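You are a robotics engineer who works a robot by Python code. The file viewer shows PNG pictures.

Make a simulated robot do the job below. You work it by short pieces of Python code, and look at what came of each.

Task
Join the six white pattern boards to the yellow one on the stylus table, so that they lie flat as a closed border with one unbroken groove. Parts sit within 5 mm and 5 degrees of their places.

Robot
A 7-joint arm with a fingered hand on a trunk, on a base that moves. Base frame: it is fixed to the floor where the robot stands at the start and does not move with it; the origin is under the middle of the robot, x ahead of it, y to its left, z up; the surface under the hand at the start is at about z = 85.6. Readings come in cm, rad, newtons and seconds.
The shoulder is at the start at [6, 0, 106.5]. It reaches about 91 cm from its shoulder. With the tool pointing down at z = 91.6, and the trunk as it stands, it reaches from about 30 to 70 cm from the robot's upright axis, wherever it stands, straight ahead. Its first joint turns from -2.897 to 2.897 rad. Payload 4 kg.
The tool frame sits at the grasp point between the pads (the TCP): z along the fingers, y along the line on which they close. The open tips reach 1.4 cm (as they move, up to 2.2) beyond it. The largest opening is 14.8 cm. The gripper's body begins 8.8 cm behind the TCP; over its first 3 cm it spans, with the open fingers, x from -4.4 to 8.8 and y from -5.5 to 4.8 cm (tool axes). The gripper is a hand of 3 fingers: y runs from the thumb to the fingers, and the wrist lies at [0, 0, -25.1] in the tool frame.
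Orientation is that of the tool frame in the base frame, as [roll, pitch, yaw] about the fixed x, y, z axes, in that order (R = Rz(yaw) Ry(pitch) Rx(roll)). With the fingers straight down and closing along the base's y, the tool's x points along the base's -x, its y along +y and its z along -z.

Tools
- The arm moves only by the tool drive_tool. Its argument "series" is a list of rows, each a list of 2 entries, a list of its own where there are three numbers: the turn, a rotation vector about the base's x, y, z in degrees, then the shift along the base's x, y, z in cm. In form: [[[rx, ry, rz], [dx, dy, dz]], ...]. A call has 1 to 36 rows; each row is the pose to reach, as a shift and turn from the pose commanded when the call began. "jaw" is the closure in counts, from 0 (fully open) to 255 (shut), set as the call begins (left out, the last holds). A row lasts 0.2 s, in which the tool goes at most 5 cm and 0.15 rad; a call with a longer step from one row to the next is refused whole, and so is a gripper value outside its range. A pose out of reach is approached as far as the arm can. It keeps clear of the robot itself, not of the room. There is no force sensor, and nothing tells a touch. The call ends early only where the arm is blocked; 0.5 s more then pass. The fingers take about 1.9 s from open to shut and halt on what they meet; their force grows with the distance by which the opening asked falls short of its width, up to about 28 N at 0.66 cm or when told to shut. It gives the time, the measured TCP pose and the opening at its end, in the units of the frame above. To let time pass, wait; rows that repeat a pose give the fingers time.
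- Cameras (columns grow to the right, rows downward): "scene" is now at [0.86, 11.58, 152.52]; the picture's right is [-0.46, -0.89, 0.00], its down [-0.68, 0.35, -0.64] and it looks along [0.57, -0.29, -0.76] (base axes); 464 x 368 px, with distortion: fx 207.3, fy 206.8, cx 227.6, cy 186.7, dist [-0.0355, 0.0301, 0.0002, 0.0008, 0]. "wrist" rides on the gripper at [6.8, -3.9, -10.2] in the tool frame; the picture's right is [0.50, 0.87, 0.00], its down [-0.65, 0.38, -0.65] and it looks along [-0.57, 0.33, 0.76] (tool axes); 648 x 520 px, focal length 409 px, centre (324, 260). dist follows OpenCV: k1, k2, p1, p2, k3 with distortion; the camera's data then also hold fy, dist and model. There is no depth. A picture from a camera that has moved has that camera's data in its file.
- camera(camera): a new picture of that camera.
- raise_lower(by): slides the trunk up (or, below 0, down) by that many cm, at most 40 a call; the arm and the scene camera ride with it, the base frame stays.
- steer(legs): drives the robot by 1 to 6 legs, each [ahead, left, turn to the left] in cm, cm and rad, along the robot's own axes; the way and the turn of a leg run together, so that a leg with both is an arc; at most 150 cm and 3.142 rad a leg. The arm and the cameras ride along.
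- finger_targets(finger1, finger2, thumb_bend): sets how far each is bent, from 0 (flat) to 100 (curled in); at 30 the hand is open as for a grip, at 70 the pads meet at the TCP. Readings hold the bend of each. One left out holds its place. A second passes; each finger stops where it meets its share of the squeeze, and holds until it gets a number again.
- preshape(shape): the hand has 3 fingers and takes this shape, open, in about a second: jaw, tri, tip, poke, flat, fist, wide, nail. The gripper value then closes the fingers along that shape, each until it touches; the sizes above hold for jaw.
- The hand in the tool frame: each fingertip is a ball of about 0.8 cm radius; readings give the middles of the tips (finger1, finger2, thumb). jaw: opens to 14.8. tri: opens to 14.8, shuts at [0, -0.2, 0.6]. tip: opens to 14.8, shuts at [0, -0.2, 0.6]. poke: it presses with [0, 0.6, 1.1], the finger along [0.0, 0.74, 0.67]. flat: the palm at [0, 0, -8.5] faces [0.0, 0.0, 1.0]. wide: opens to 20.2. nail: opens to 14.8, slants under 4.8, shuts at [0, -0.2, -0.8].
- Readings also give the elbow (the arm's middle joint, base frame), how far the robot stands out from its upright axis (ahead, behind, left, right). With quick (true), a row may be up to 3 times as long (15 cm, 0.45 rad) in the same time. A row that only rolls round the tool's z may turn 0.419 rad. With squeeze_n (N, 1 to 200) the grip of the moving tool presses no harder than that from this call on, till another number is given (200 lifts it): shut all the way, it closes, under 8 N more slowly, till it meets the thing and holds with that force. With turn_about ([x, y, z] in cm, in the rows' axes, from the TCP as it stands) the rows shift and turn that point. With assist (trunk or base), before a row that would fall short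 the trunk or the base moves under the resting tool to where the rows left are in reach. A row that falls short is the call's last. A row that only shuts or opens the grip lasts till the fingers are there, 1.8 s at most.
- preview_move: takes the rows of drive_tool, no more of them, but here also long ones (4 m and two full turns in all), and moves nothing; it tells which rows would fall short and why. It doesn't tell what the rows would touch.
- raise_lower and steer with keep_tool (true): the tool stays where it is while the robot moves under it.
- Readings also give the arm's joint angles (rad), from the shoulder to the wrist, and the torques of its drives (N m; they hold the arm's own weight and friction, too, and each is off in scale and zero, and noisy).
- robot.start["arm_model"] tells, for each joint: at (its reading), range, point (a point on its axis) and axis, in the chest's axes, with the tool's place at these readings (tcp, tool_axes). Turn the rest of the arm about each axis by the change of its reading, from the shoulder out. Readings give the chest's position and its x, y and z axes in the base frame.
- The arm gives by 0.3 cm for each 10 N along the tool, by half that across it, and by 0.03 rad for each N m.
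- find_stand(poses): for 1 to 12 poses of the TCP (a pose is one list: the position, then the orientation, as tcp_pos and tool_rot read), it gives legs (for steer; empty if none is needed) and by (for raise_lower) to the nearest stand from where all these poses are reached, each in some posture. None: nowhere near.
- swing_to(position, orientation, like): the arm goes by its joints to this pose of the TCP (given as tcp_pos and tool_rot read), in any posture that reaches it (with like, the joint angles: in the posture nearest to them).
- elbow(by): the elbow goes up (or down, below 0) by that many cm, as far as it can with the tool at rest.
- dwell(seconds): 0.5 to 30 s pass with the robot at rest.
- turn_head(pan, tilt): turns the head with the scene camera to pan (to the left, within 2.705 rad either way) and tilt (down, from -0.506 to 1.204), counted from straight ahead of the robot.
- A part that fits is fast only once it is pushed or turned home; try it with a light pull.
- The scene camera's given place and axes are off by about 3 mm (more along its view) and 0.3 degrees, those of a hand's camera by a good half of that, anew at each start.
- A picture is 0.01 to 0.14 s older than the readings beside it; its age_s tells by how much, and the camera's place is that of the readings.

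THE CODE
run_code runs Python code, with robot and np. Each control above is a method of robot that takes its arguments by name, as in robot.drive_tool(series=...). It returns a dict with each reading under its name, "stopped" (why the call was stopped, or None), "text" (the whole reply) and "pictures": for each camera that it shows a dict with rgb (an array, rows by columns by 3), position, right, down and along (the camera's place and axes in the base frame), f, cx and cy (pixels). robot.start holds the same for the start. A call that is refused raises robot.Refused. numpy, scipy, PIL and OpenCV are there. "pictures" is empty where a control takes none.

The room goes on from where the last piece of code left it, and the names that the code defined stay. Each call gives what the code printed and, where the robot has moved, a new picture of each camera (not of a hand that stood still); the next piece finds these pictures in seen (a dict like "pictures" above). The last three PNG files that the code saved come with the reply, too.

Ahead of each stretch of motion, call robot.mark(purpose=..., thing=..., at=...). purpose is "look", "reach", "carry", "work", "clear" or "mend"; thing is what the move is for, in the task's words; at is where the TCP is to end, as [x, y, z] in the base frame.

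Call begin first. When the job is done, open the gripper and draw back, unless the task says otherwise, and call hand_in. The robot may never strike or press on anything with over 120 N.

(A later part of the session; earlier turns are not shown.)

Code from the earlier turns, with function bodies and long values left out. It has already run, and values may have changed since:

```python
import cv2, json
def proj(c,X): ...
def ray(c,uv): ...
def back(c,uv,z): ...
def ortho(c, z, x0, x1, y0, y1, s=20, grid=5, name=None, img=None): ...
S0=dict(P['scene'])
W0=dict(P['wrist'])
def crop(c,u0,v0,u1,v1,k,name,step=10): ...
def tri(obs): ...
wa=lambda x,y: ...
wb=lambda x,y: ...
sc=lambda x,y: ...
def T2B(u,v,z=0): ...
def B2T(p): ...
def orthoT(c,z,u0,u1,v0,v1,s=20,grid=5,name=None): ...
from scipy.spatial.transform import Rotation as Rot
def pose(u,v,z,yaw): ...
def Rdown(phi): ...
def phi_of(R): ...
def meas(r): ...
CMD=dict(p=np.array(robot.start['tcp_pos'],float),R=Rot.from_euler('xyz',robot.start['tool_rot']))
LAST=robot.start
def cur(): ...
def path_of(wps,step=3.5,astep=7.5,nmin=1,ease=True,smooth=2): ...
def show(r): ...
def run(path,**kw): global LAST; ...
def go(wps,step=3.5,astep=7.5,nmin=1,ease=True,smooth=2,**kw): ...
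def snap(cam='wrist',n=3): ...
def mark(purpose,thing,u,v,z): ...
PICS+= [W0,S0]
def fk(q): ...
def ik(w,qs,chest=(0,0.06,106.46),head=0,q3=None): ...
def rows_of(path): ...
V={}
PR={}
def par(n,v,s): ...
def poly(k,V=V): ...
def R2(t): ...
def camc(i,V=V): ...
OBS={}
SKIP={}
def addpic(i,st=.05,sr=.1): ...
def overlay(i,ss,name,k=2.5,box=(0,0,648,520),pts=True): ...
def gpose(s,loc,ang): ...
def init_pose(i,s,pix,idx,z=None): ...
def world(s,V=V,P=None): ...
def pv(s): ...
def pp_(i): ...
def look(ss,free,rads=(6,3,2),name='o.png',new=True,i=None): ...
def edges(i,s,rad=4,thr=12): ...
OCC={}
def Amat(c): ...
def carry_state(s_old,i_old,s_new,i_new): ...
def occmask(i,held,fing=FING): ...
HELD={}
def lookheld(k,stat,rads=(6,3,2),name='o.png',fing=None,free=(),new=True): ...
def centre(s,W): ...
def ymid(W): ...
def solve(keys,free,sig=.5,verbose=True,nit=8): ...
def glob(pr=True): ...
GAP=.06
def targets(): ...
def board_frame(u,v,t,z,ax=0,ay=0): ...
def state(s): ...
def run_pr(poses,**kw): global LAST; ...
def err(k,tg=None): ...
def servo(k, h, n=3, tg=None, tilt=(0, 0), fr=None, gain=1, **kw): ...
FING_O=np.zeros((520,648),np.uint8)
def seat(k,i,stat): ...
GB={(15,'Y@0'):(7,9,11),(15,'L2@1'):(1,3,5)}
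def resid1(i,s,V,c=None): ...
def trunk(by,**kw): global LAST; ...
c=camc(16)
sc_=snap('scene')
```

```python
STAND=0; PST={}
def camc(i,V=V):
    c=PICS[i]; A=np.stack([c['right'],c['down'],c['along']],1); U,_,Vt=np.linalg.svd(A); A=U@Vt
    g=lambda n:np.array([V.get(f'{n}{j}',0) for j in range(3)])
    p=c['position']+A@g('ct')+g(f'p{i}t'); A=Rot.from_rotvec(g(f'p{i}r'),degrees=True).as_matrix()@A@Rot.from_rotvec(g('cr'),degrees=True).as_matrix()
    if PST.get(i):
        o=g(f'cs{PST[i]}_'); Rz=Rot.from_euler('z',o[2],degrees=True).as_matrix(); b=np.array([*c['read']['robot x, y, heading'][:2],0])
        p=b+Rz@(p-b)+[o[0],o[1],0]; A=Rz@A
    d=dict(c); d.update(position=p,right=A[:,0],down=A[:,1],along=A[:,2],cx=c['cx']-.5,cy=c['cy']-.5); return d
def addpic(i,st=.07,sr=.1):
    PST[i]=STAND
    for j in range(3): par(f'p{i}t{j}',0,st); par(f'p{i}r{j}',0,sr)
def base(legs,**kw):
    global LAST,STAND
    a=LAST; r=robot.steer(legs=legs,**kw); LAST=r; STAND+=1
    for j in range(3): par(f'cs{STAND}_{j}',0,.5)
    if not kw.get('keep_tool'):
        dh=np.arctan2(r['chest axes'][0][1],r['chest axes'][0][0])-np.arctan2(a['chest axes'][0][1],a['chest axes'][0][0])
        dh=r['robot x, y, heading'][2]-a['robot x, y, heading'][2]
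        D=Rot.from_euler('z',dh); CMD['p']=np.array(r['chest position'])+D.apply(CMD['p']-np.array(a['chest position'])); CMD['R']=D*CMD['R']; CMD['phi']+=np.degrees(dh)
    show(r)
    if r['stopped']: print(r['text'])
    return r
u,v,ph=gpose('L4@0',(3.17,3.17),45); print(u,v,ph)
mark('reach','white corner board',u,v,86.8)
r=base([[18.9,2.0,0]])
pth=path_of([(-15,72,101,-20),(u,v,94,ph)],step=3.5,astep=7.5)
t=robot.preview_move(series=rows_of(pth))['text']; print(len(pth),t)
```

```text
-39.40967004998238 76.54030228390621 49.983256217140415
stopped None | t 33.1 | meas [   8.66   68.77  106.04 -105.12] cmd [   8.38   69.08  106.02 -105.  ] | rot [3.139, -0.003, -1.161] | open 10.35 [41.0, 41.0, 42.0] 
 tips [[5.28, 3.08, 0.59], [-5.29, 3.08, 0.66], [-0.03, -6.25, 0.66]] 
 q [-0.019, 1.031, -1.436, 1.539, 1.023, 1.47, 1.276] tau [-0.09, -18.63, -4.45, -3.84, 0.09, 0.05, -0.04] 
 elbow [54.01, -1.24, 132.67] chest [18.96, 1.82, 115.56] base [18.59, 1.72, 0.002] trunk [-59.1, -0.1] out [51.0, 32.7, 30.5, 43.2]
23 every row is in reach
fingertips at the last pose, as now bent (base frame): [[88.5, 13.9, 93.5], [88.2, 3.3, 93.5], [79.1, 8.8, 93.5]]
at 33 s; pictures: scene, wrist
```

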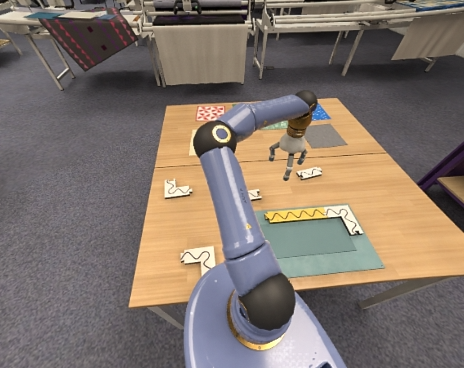

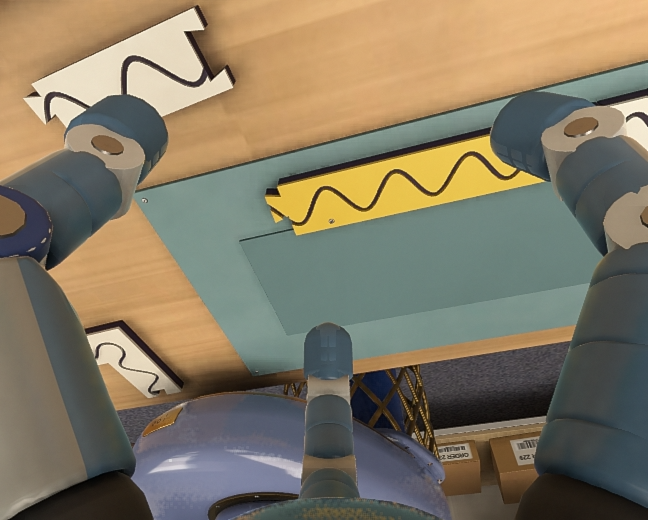

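```python
FING_W=np.zeros((520,648),np.uint8)
for pl in ([(0,180),(60,145),(62,120),(110,90),(150,95),(175,130),(165,170),(130,220),(50,272),(100,340),(143,470),(156,520),(0,520)],
           [(648,140),(630,110),(560,88),(510,90),(485,125),(490,165),(545,190),(600,255),(560,340),(528,470),(513,520),(648,520)],
           [(298,335),(312,318),(346,318),(360,335),(366,495),(430,510),(430,520),(228,520),(228,510),(294,495)]): cv2.fillPoly(FING_W,[np.array(pl,np.int32)],1)
def look(ss,free,rads=(8,4,2),name='o.png',new=True,i=None,fing=None,stand=False):
    if new: snap(); i=len(PICS)-1; addpic(i)
    ks=[(i,s) for s in ss]; OCC[i]={s:fing for s in ss}
    fr=sum([pv(s) for s in free],[])+pp_(i)+([f'cs{STAND}_{j}' for j in range(3)] if stand else [])
    for rad in rads:
        for k in ks: edges(*k,rad=rad)
        sd=solve(ks,fr,verbose=rad==rads[-1])
    print(' '.join(f'{n}={V[n]:.2f}' for n in fr))
    if name: overlay(i,ss,name)
    return i
look(['Y@0','M@0','I@0','L2@1'],[],new=False,i=16,fing=FING_W,name=None)
look(['Y@0','M@0','I@0','S1@0','L1@0'],[],fing=FING_W,stand=True,rads=(10,6,3,2))
r=run(pth,jaw=90)
for n in 'uvt': par('L4@0b.'+n,V['L4@0.'+n],1 if n!='t' else 5)
look(['L4@0b'],['L4@0b'],name='o2.png',fing=FING_O)
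```

```text
16:Y@0:97/0.10 16:M@0:172/0.08 16:I@0:165/0.23 16:L2@1:90/0.10
p16t0=0.02 p16t1=-0.09 p16t2=0.04 p16r0=0.12 p16r1=0.06 p16r2=-0.06
pic 18 wrist
18:Y@0:186/0.18 18:M@0:296/0.14 18:I@0:131/0.12 18:S1@0:186/0.16 18:L1@0:56/0.17
p18t0=0.00 p18t1=-0.00 p18t2=0.07 p18r0=0.03 p18r1=-0.01 p18r2=0.00 cs1_0=0.02 cs1_1=-0.08 cs1_2=0.03
stopped None | t 38.1 | meas [-39.15  76.07  94.17  49.98] cmd [-39.41  76.54  94.    49.98] | rot [-3.139, 0.0, 1.546] | open 9.6 [44.0, 44.0, 44.0] 
 tips [[4.8, 2.83, 0.61], [-4.86, 2.78, 0.63], [-0.01, -5.7, 0.65]] 
 q [-0.496, 1.147, -0.855, 1.054, 0.812, 1.251, -0.246] tau [-0.25, -24.65, -3.19, -5.07, 0.09, 0.03, -0.03] 
 elbow [53.9, 14.47, 126.92] chest [18.93, 1.92, 115.36] base [18.56, 1.72, 0.002] trunk [-59.1, -0.1] out [71.2, 32.7, 30.5, 27.9]
pic 19 wrist
19:L4@0b:329/0.06
L4@0b.u=-42.25 L4@0b.v=73.13 L4@0b.t=4.89 p19t0=-0.00 p19t1=0.00 p19t2=-0.06 p19r0=0.03 p19r1=-0.04 p19r2=0.00
at 38 s; pictures: scene, wrist, o.png, o2.png
```

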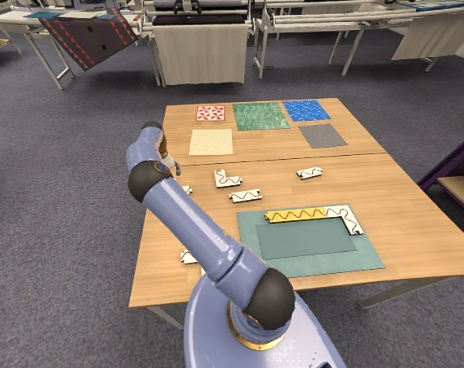

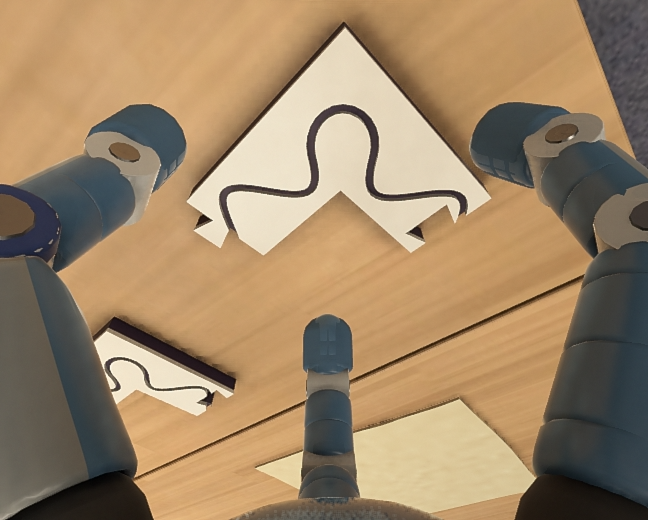

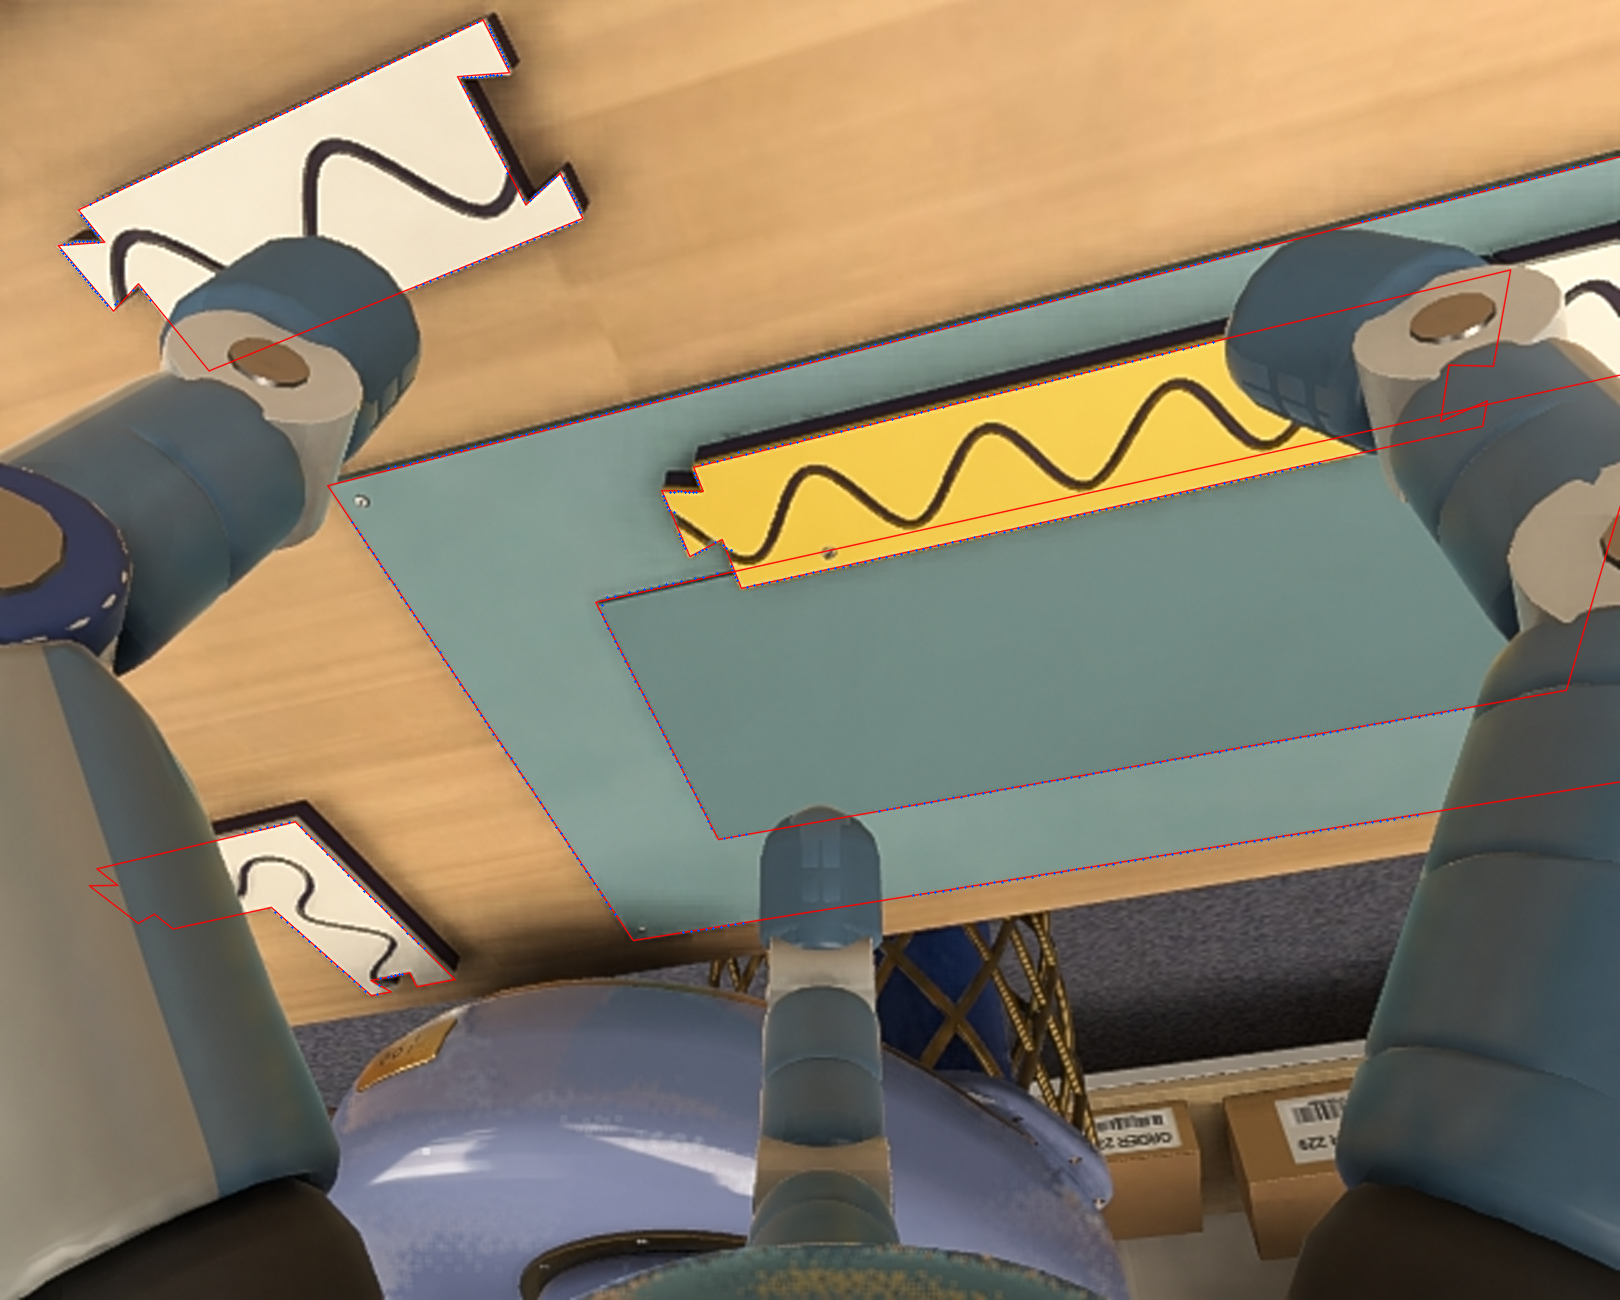

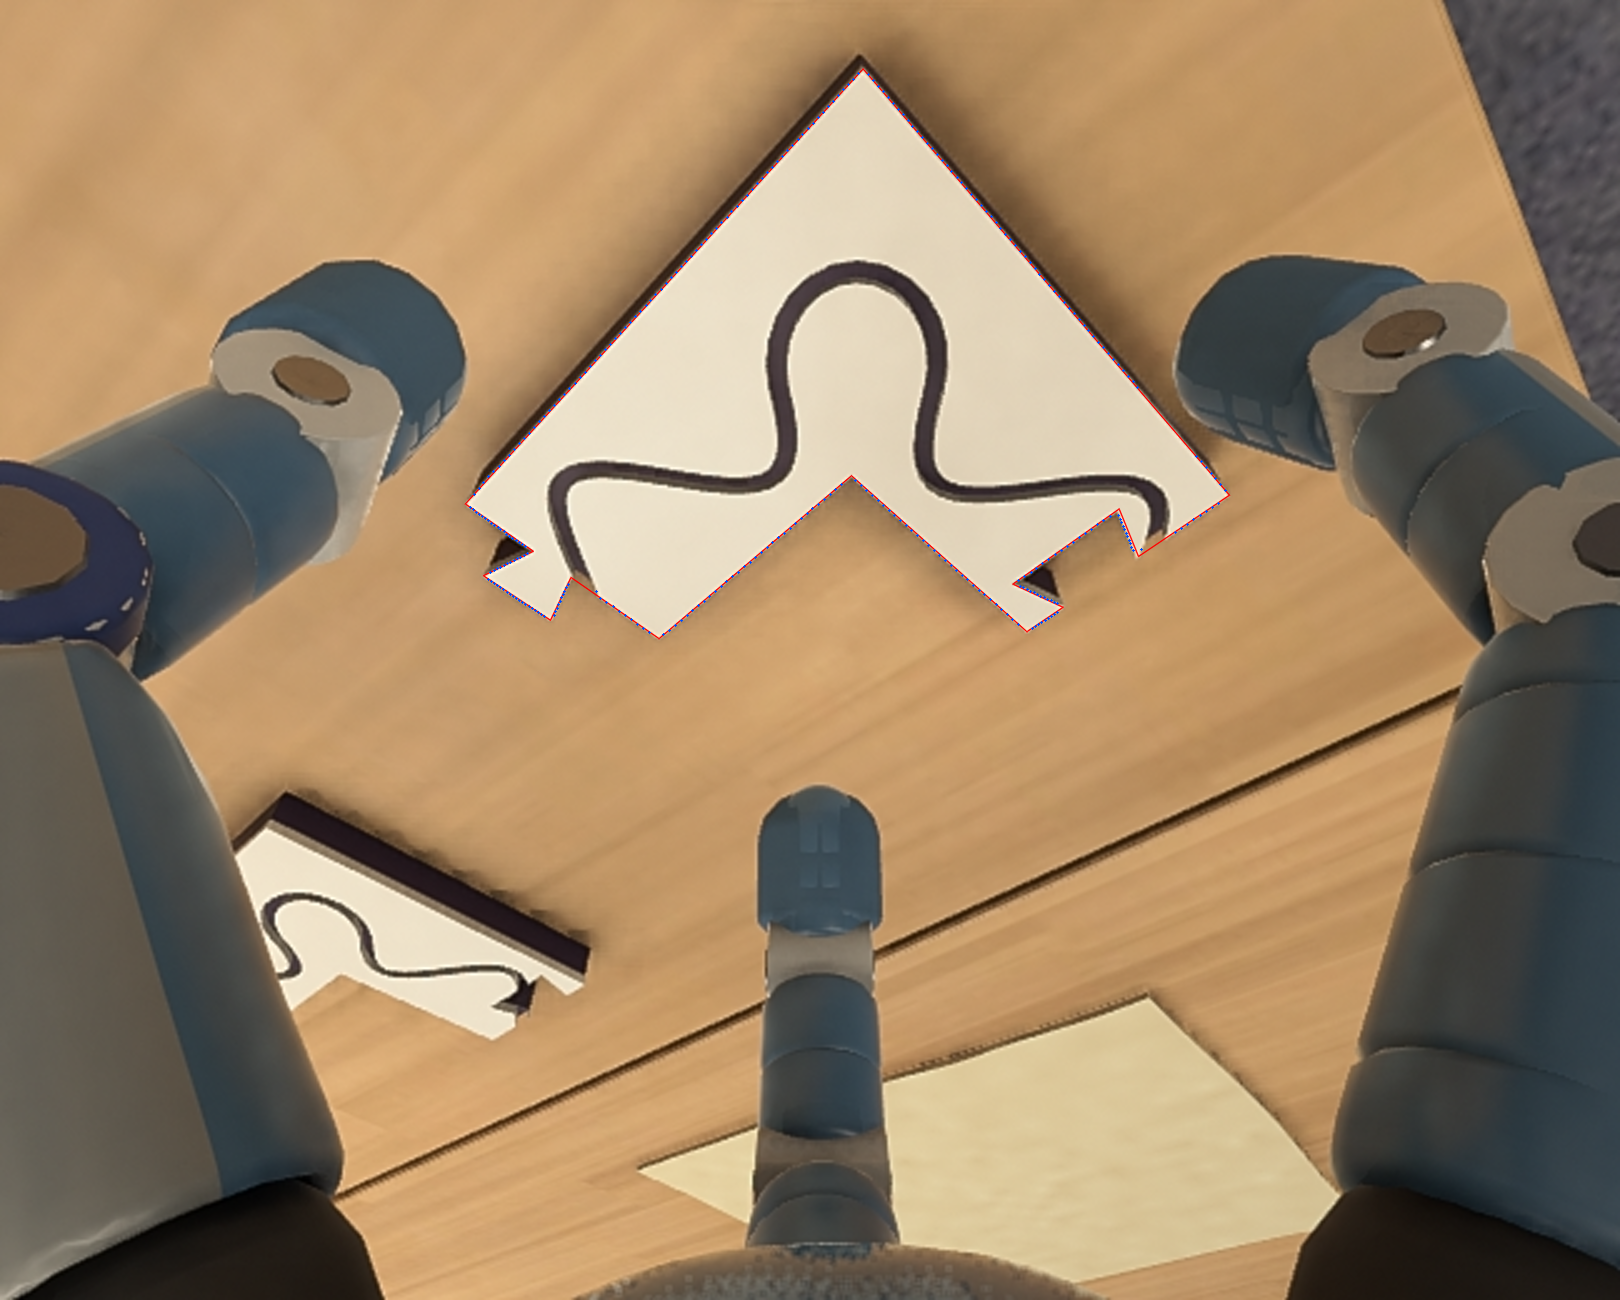

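```python
def resync():
    CMD['p']=np.array(LAST['tcp_pos'],float)
def pick(k,s,loc,ang,zg=86.78,stat=(),fing=FING_O,sq=15):
    u,v,ph=gpose(s,loc,ang); ph=CMD['phi']+(ph-CMD['phi']+180)%360-180
    mark('reach','white corner board' if k[0]=='L' else 'white straight board',u,v,zg)
    if cur()[2]>90:
        r=go([(u,v,88.8,ph)],step=2,nmin=4)
        old=np.array([V[s+'.u'],V[s+'.v']]); i=look([s],[s],rads=(6,3,2),name=None,fing=fing)
        if len(OBS[(i,s)])<150 or np.linalg.norm(old-[V[s+'.u'],V[s+'.v']])>.4 or np.median(abs(resid1(i,s,V)))>.3: print('MOVED?'); overlay(i,[s],'o.png'); return False
        u,v,_=gpose(s,loc,ang)
    d=meas(LAST)-cur()
    r=go([(u-d[0]*.7,v-d[1]*.7,zg,ph)],step=1,nmin=3)
    if meas(r)[2]>zg+.35: print('HIGH'); return False
    r=run([cur()],jaw=255,squeeze_n=sq)
    snap(); i=len(PICS)-1; addpic(i); h=f'{k}@h{i}'
    for n in 'uvt': par(f'{h}.{n}',V[f'{s}.{n}'],1 if n!='t' else 5)
    par(h+'.z',V['zW'],.5);par(h+'.ax',0,3);par(h+'.ay',0,3); HELD[k]=(h,i)
    lookheld(k,list(stat),rads=(10,5,2),new=False); return True
resync()
pick('L4','L4@0b',(3.17,3.17),45)
```

```text
stopped None | t 39.5 | meas [-39.47  76.46  88.68  49.92] cmd [-39.37  76.56  88.8   49.89] | rot [-3.141, -0.002, 1.545] | open 9.6 [44.0, 44.0, 44.0] 
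 tips [[4.8, 2.83, 0.61], [-4.86, 2.78, 0.63], [-0.01, -5.7, 0.65]] 
 q [-0.48, 1.253, -0.838, 1.023, 0.869, 1.183, -0.253] tau [-0.72, -24.99, -2.95, -4.58, 0.03, 0.03, -0.05] 
 elbow [55.26, 14.32, 124.3] chest [18.95, 1.86, 115.65] base [18.57, 1.72, 0.002] trunk [-59.1, -0.1] out [71.7, 32.7, 30.5, 27.9]
pic 20 wrist
20:L4@0b:397/0.09
L4@0b.u=-42.26 L4@0b.v=73.13 L4@0b.t=5.00 p20t0=-0.00 p20t1=0.00 p20t2=0.01 p20r0=-0.11 p20r1=-0.06 p20r2=0.00
stopped None | t 40.9 | meas [-39.32  76.7   86.65  49.92] cmd [-39.31  76.63  86.78  49.89] | rot [-3.141, -0.002, 1.545] | open 9.6 [44.0, 44.0, 44.0] 
 tips [[4.8, 2.83, 0.61], [-4.86, 2.78, 0.63], [-0.01, -5.7, 0.65]] 
 q [-0.464, 1.286, -0.82, 1.007, 0.874, 1.157, -0.251] tau [-0.39, -24.89, -3.2, -5.05, 0.02, 0.21, 0.06] 
 elbow [55.54, 14.21, 122.4] chest [18.96, 1.87, 115.65] base [18.57, 1.72, 0.002] trunk [-59.1, -0.1] out [71.9, 32.7, 30.5, 27.9]
stopped None | t 42.8 | meas [-39.33  76.69  86.64  49.92] cmd [-39.31  76.63  86.78  49.89] | rot [-3.141, -0.002, 1.545] | open 6.06 [54.0, 54.0, 54.0] 
 tips [[3.33, 1.87, 0.52], [-3.31, 1.89, 0.61], [0.0, -3.75, 0.65]] 
 q [-0.464, 1.286, -0.82, 1.007, 0.874, 1.157, -0.253] tau [0.02, -24.65, -3.09, -5.41, -0.01, 0.13, 0.06] 
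 elbow [55.54, 14.21, 122.4] chest [18.96, 1.87, 115.64] base [18.57, 1.72, 0.002] trunk [-59.1, -0.1] out [71.7, 32.7, 30.5, 27.9]
pic 21 wrist
21:L4@h21:318/0.08
L4@h21.u=-42.27(0.07) L4@h21.v=73.40(0.07) L4@h21.t=4.94(0.10) L4@h21.z=86.24(0.07) L4@h21.ax=-0.16(0.12) L4@h21.ay=-0.03(0.12) p21t0=-0.00(0.07) p21t1=0.00(0.07) p21t2=0.00(0.07) p21r0=-0.00(0.10) p21r1=0.00(0.10) p21r2=-0.00(0.10)
at 43 s; pictures: scene, wrist, o.png
```

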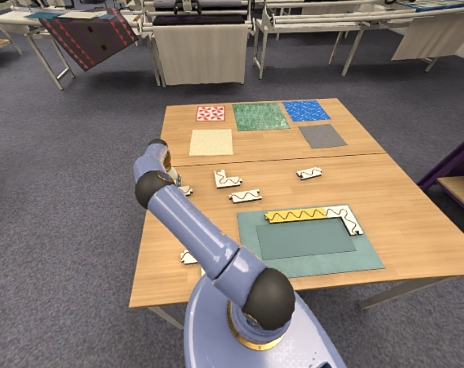

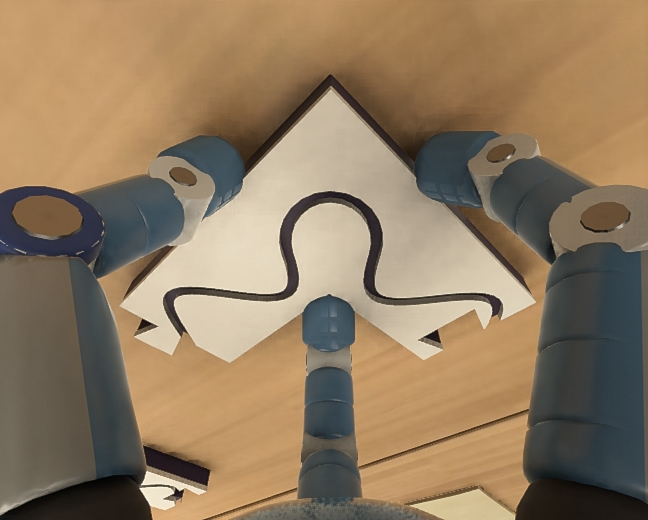

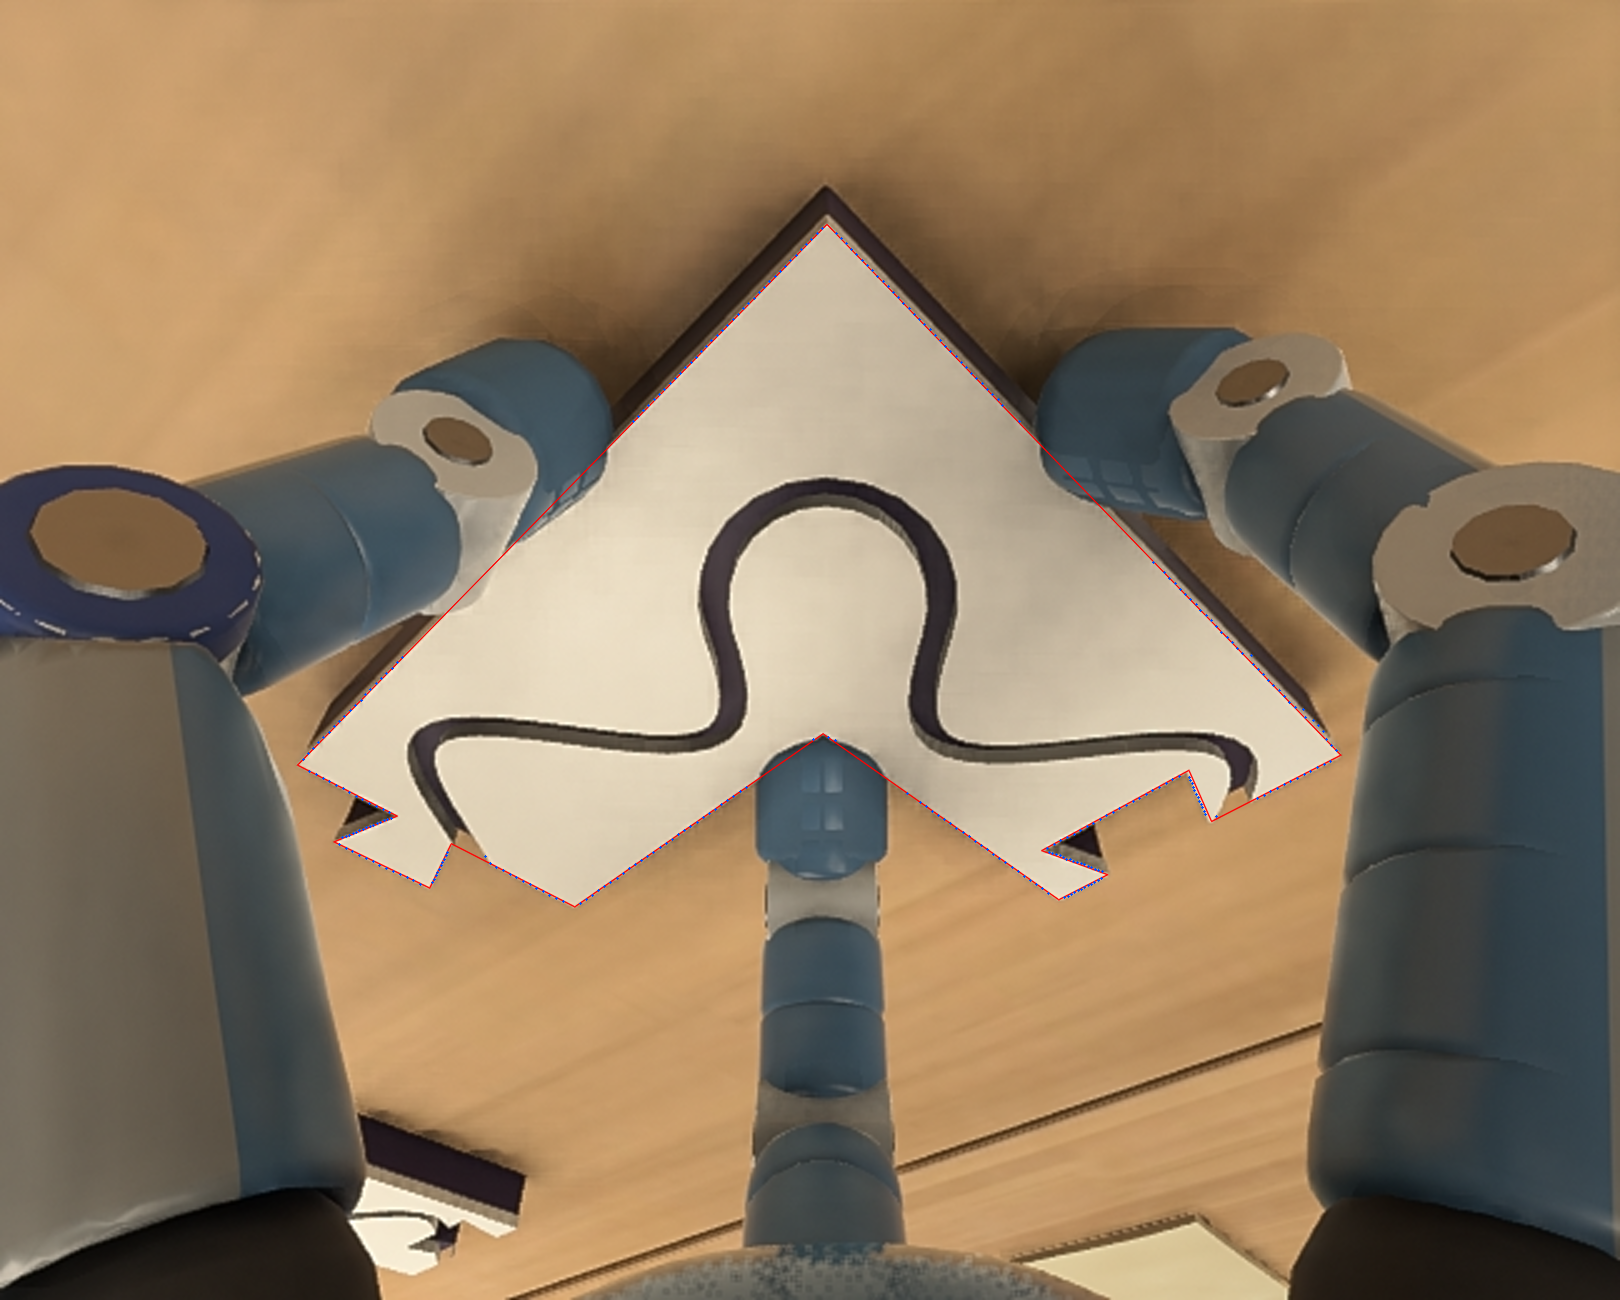

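```python
sd=glob()
def dest(k,h,tg=None,near=None):
    tg=tg or targets()[k]; st=state(HELD[k][0]); c=cur()
    loc=R2(-st[2])@(c[:2]-st[:2]); q=R2(tg[2])@loc+tg[:2]; ph=c[3]+tg[2]-st[2]
    near=c[3] if near is None else near
    ph=near+(ph-near+180)%360-180
    return q[0],q[1],c[2]+V['zY']+h-st[3],ph
D=dest('L4',2.6); print(D)
c0=cur()
pth=path_of([(c0[0],c0[1],89.5,c0[3]),(c0[0]+4,c0[1]-2,93,c0[3]+5),(D[0]-4,D[1]+2,92.8,D[3]-5),D],step=3.2)
print(len(pth),robot.preview_move(series=rows_of(pth))['text'])
q=np.array(LAST['joint angles'])
for w in pth[::3].tolist()+[pth[-1]]:
    q,e=ik(w,q,chest=LAST['chest position']); print(np.round(w,0),q.round(2),round(e,2),fk(q)[2][3].round(0))
```

```text
ct0=-0.14(0.05) cr0=-0.17(0.03) ct1=-0.15(0.09) cr1=-0.20(0.06) ct2=-0.01(0.10) cr2=0.16(0.07) zW=86.33(0.12) zY=86.93(0.12) zM=85.47(0.12) zI=85.73(0.12) w=5.18 d=1.32 nd=1.32 fl=0.79 bias=0.21 Y@0.u=27.17(0.03) Y@0.v=60.48(0.04) Y@0.t=179.73(0.08) Y.a=24.89(0.03) Y.b=0.00(0.50) Y.tc=1.99 Y.te=2.79 Y.nc=3.67 Y.ne=1.99(0.04) L3.a=11.35 L3.b=11.00 L3.tc=2.89(0.03) L3.te=1.96(0.06) L3.nc=1.99 L3.ne=2.95(0.04) L1.a=11.06 L1.b=13.76(0.03) L1.tc=2.60(0.06) L1.te=3.28(0.11) L1.nc=3.15(0.05) L1.ne=2.43(0.09) S1.a=13.22 S1.b=0.00(0.50) S1.tc=1.59 S1.te=2.09(0.03) S1.nc=2.59 S1.ne=3.39 S2.a=11.90(0.50) S2.b=0.00(0.50) S2.tc=3.10(0.30) S2.te=2.80(0.30) S2.nc=1.80(0.30) S2.ne=2.50(0.30) L4.a=11.33 L4.b=11.03 L4.tc=2.19 L4.te=1.78 L4.nc=3.20 L4.ne=2.72 L2.a=11.04 L2.b=13.72 L2.tc=3.69 L2.te=1.88 L2.nc=2.19 L2.ne=1.92 M@0.u=-10.82(0.04) M@0.v=33.67(0.04) M@0.t=-0.27(0.08) M.a=50.82(0.06) M.b=28.86(0.03) I@0.u=-3.67(0.03) I@0.v=40.73(0.03) I@0.t=-0.27(0.08) I.a=36.59(0.04) I.b=14.66 gb=-0.33(0.07) cs1_0=-0.00(0.10) cs1_1=-0.08(0.11) cs1_2=0.06(0.10)
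(np.float64(35.18566698401888), np.float64(38.57999484260315), np.float64(90.07781479502707), np.float64(134.70824226898537))
30 every row is in reach
fingertips at the last pose, as now bent (base frame): [[20.2, -44.6, 89.5], [26.7, -45.4, 89.4], [22.8, -50.6, 89.4]]
[-39.  77.  88.  50.] [-0.48  1.25 -0.83  1.04  0.87  1.16 -0.27] 0.0 [36. 13.  8.]
[-34.  74.  92.  56.] [-0.52  1.07 -0.85  1.32  0.82  1.11 -0.51] 0.0 [34. 13. 14.]
[-26.  70.  93.  65.] [-0.5   0.89 -0.83  1.67  0.79  0.95 -0.88] 0.0 [32. 11. 19.]
[-18.  66.  93.  75.] [-0.41  0.75 -0.81  1.93  0.76  0.8  -1.24] 0.0 [30.  7. 23.]
[-9. 61. 93. 84.] [-0.23  0.63 -0.78  2.12  0.72  0.68 -1.62] 0.0 [28.  3. 26.]
[-1. 57. 93. 94.] [ 0.01  0.55 -0.75  2.22  0.68  0.61 -2.02] 0.0 [26. -3. 27.]
[  8.  53.  93. 103.] [ 0.31  0.53 -0.72  2.24  0.65  0.58 -2.42] 0.0 [24. -8. 28.]
[ 16.  48.  93. 113.] [ 0.61  0.56 -0.67  2.17  0.61  0.61 -2.8 ] 0.0 [ 21. -13.  27.]
[ 25.  44.  93. 122.] [ 0.9   0.63 -0.62  2.01  0.58  0.68 -3.13] 0.0 [ 18. -19.  25.]
[ 32.  40.  92. 131.] [ 1.14  0.75 -0.56  1.81  0.56  0.75 -3.39] 0.0 [ 15. -24.  23.]
[ 35.  39.  90. 135.] [ 1.23  0.82 -0.53  1.71  0.56  0.76 -3.48] 0.0 [ 13. -26.  21.]
at 43 s; pictures: scene, wrist
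```

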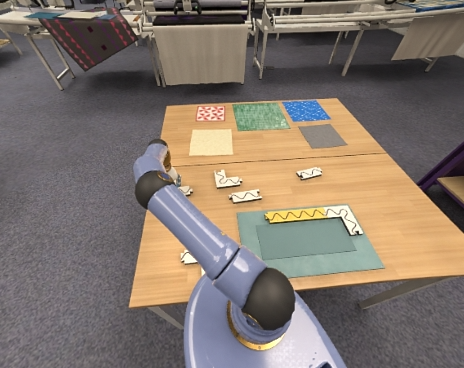

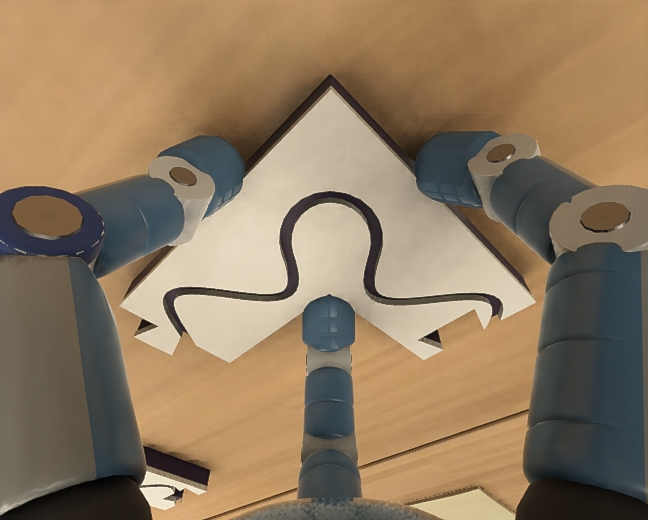

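```python
mark('carry','white corner board',D[0],D[1],87.4)
r=run(pth)
lookheld('L4',['Y@0','M@0','I@0','L2@1'],rads=(8,4,2)); err('L4')
```

```text
stopped None | t 49.3 | meas [ 35.17  38.66  90.18 134.89] cmd [ 35.19  38.58  90.08 134.71] | rot [3.14, -0.002, 3.028] | open 5.96 [54.0, 54.0, 54.0] 
 tips [[3.22, 1.88, 0.51], [-3.31, 1.89, 0.61], [0.02, -3.54, 0.53]] 
 q [1.628, 0.742, 0.033, 1.717, -0.038, 0.684, -3.03] tau [0.26, -20.51, 0.06, -5.89, -0.02, -0.01, 0.07] 
 elbow [23.54, -23.36, 137.87] chest [18.92, 1.89, 115.52] base [18.56, 1.72, 0.002] trunk [-59.1, -0.1] out [26.1, 32.7, 30.5, 56.2]
pic 22 wrist
22:L4@h22:262/0.06 22:Y@0:121/0.13 22:M@0:104/0.09 22:I@0:25/0.12 22:L2@1:103/0.20
L4@h22.u=37.95(0.01) L4@h22.v=35.63(0.01) L4@h22.t=89.36(0.03) L4@h22.z=89.77(0.02) L4@h22.ax=-0.57(0.08) L4@h22.ay=-0.56(0.07) p22t0=-0.08(0.01) p22t1=0.09(0.01) p22t2=-0.08(0.02) p22r0=-0.04(0.03) p22r1=0.02(0.05) p22r2=-0.01(0.02)
  tab: off [-0.101  0.328] above seat 2.76
  notch: off [-0.158  0.382] above seat 2.77
  mid: off [-0.159  0.334] above seat 2.84
  angle off -0.37 tilt [-0.57 -0.56]
at 49 s; pictures: scene, wrist, o.png
```

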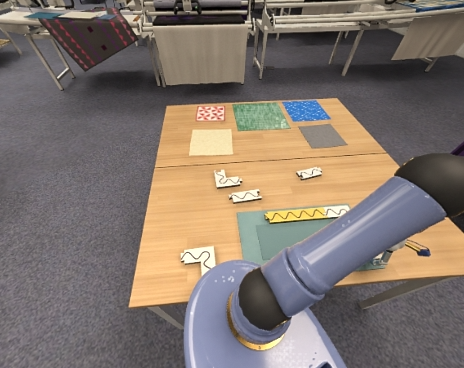

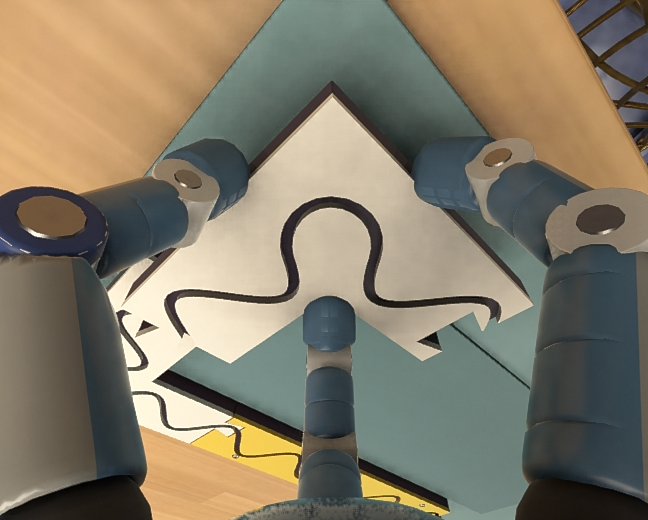

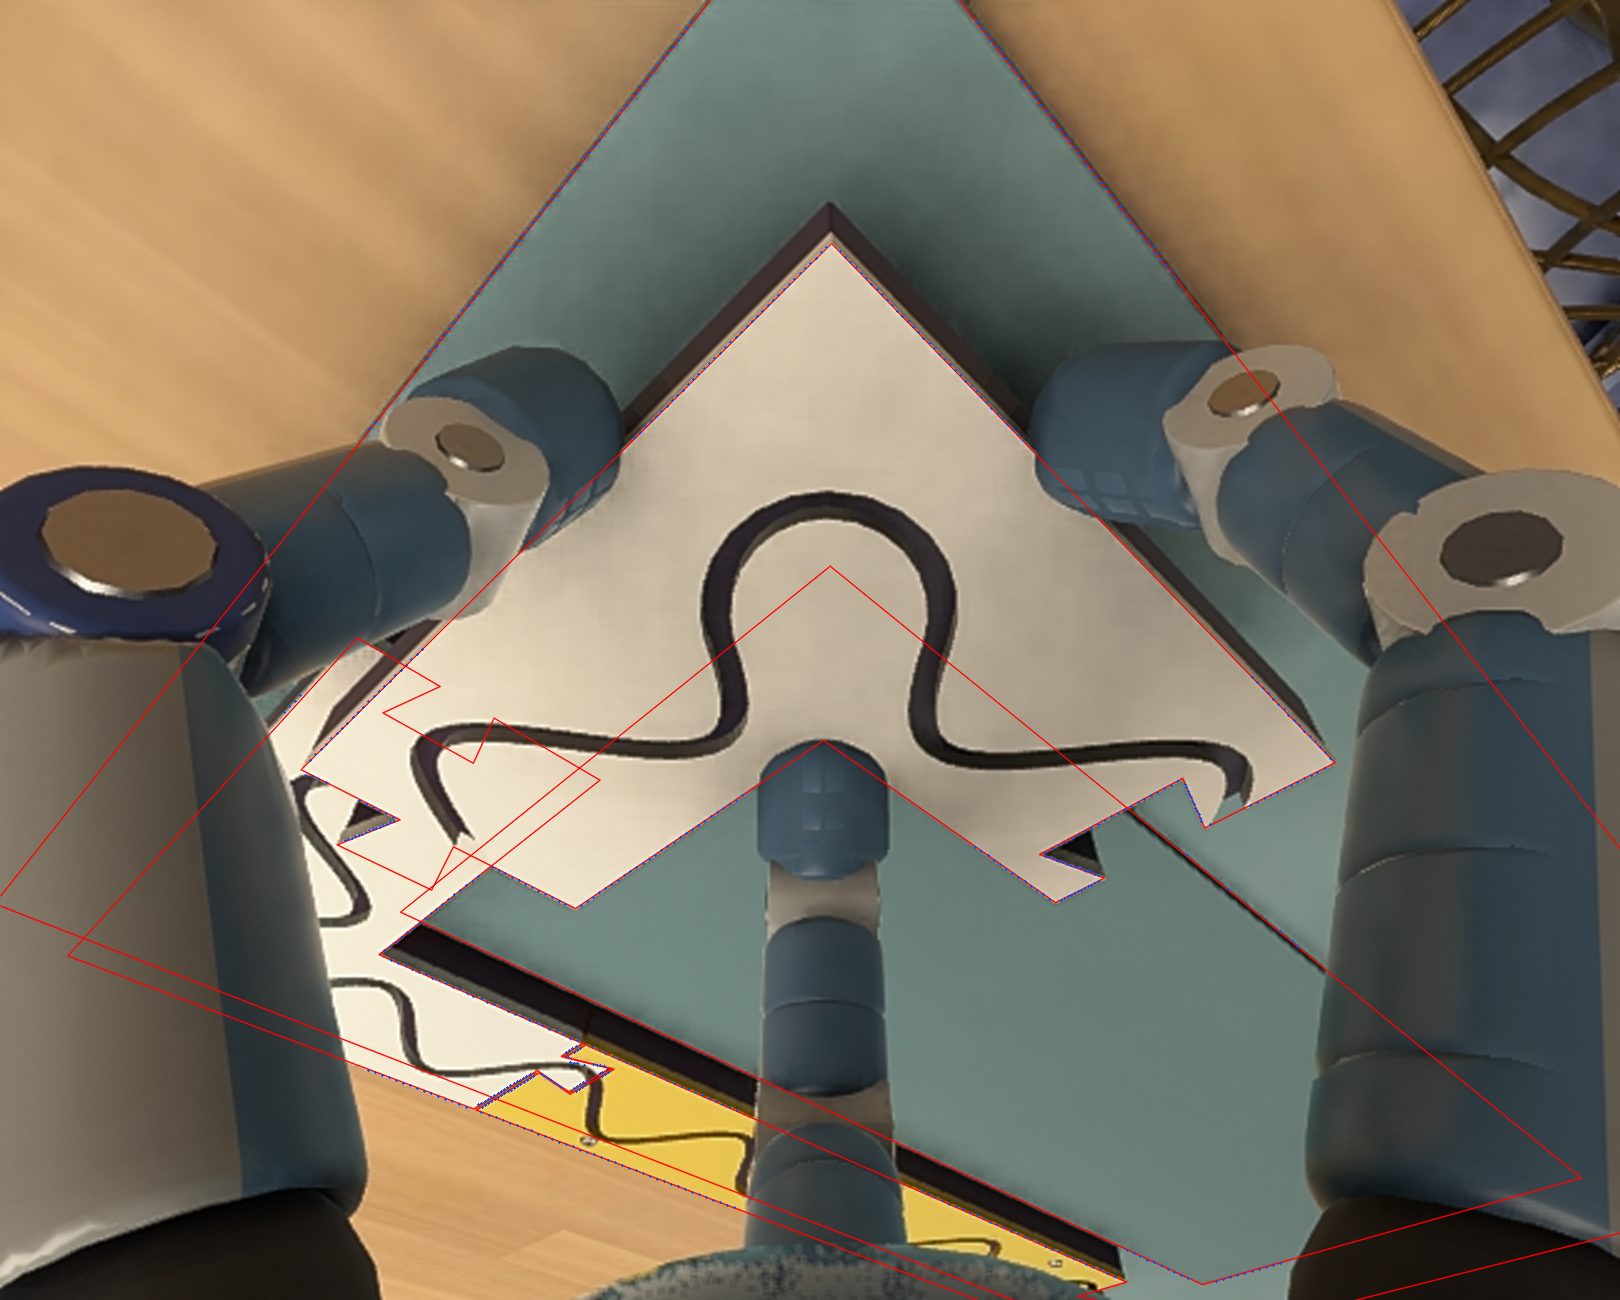

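```python
JOINED={('L2','tab'):15,('Y','notch'):15}
_edges=edges
def edges(i,s,rad=4,thr=12):
    k,st=s.split('@')
    if k not in 'MI' and (st[0] in '12' or k=='Y'):
        sk=[];gb=[]; n0=8 if k[0]=='L' else 7
        if i>=JOINED.get((k,'tab'),1e9): sk+=[2,4]; gb+=[1,3,5]
        if i>=JOINED.get((k,'notch'),1e9): sk+=[n0+1,n0+3]; gb+=[n0,n0+2,n0+4]
        if PICS[i]['position'][2]>99: sk+=gb
        SKIP[(i,s)]=tuple(sk); GB[(i,s)]=tuple(gb)
    _edges(i,s,rad,thr)
def tabpt(k): return np.array([V[k+'.a'],V[k+'.tc']])
def notchpt(k): return np.array([V[k+'.nc'],V[k+'.b']]) if k[0]=='L' else np.array([0,V[k+'.nc']])
def wpt(s,p): return R2(V[s+'.t'])@p+[V[s+'.u'],V[s+'.v']]
def jtarget(k,tab_in=None,notch_on=None,th=None):
    T=targets()[k]; t=T[2] if th is None else th; pairs=[]
    if tab_in: pairs.append((tabpt(k)+[GAP,0],wpt(tab_in,notchpt(tab_in.split('@')[0]))))
    if notch_on: pairs.append((notchpt(k),wpt(notch_on,tabpt(notch_on.split('@')[0])+[GAP,0])))
    if len(pairs)==2:
        a=pairs[0][0]-pairs[1][0]; b=pairs[0][1]-pairs[1][1]; t=np.degrees(np.arctan2(b[1],b[0])-np.arctan2(a[1],a[0])); print('span mismatch',round(np.linalg.norm(b)-np.linalg.norm(a),3))
    o=np.mean([w-R2(t)@p for p,w in pairs],0); return (o[0],o[1],t)
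for k in list(OBS):
    if k[0]>=16: edges(*k,rad=2)
sd=glob(False)
TG=jtarget('L4',tab_in='L2@1'); print(np.round(TG,3),np.round(targets()['L4'],3),{n:round(V[n],3) for n in pv('L2@1')},np.round(targets()['L2'],3)); err('L4',TG)
servo('L4',1.85,n=3,tg=TG)
lookheld('L4',['Y@0','M@0','I@0','L2@1'],rads=(8,4,2)); err('L4',TG)
```

```text
[38.24  35.354 89.752] [38.146 35.324 89.752] {'L2@1.u': 38.296, 'L2@1.v': 60.473, 'L2@1.t': 179.961} [ 38.254  60.437 179.752]
  tab: off [-0.198  0.298] above seat 2.76
  notch: off [-0.254  0.352] above seat 2.77
  mid: off [-0.256  0.304] above seat 2.84
  angle off -0.37 tilt [-0.55 -0.54]
stopped None | t 50.3 | meas [ 35.41  38.43  89.04 134.72] cmd [ 35.44  38.27  89.09 135.08] | rot [3.134, 0.011, 3.025] | open 5.96 [54.0, 54.0, 54.0] 
 tips [[3.22, 1.88, 0.51], [-3.31, 1.89, 0.61], [0.02, -3.54, 0.53]] 
 q [1.7, 0.773, 0.113, 1.702, -0.108, 0.682, -2.988] tau [0.24, -20.51, 0.36, -6.22, 0.06, -0.03, -0.03] 
 elbow [21.95, -24.2, 137.06] chest [18.95, 1.86, 115.58] base [18.57, 1.72, 0.002] trunk [-59.1, -0.1] out [26.1, 32.7, 30.5, 56.3]
pic 23 wrist
23:L4@h23:264/0.06 23:Y@0:74/0.07 23:M@0:100/0.08 23:I@0:8/0.24 23:L2@1:70/0.10
L4@h23.u=38.17(0.01) L4@h23.v=35.40(0.01) L4@h23.t=89.32(0.03) L4@h23.z=88.65(0.02) L4@h23.ax=0.02(0.08) L4@h23.ay=0.18(0.08) p23t0=-0.02(0.01) p23t1=0.10(0.01) p23t2=0.03(0.03) p23r0=0.01(0.04) p23r1=-0.04(0.06) p23r2=0.05(0.02)
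  tab: off [0.021 0.063] above seat 1.71
  notch: off [-0.044  0.126] above seat 1.73
  mid: off [-0.045  0.07 ] above seat 1.71
  angle off -0.43 tilt [0.02 0.18]
at 50 s; pictures: scene, wrist, o.png
```

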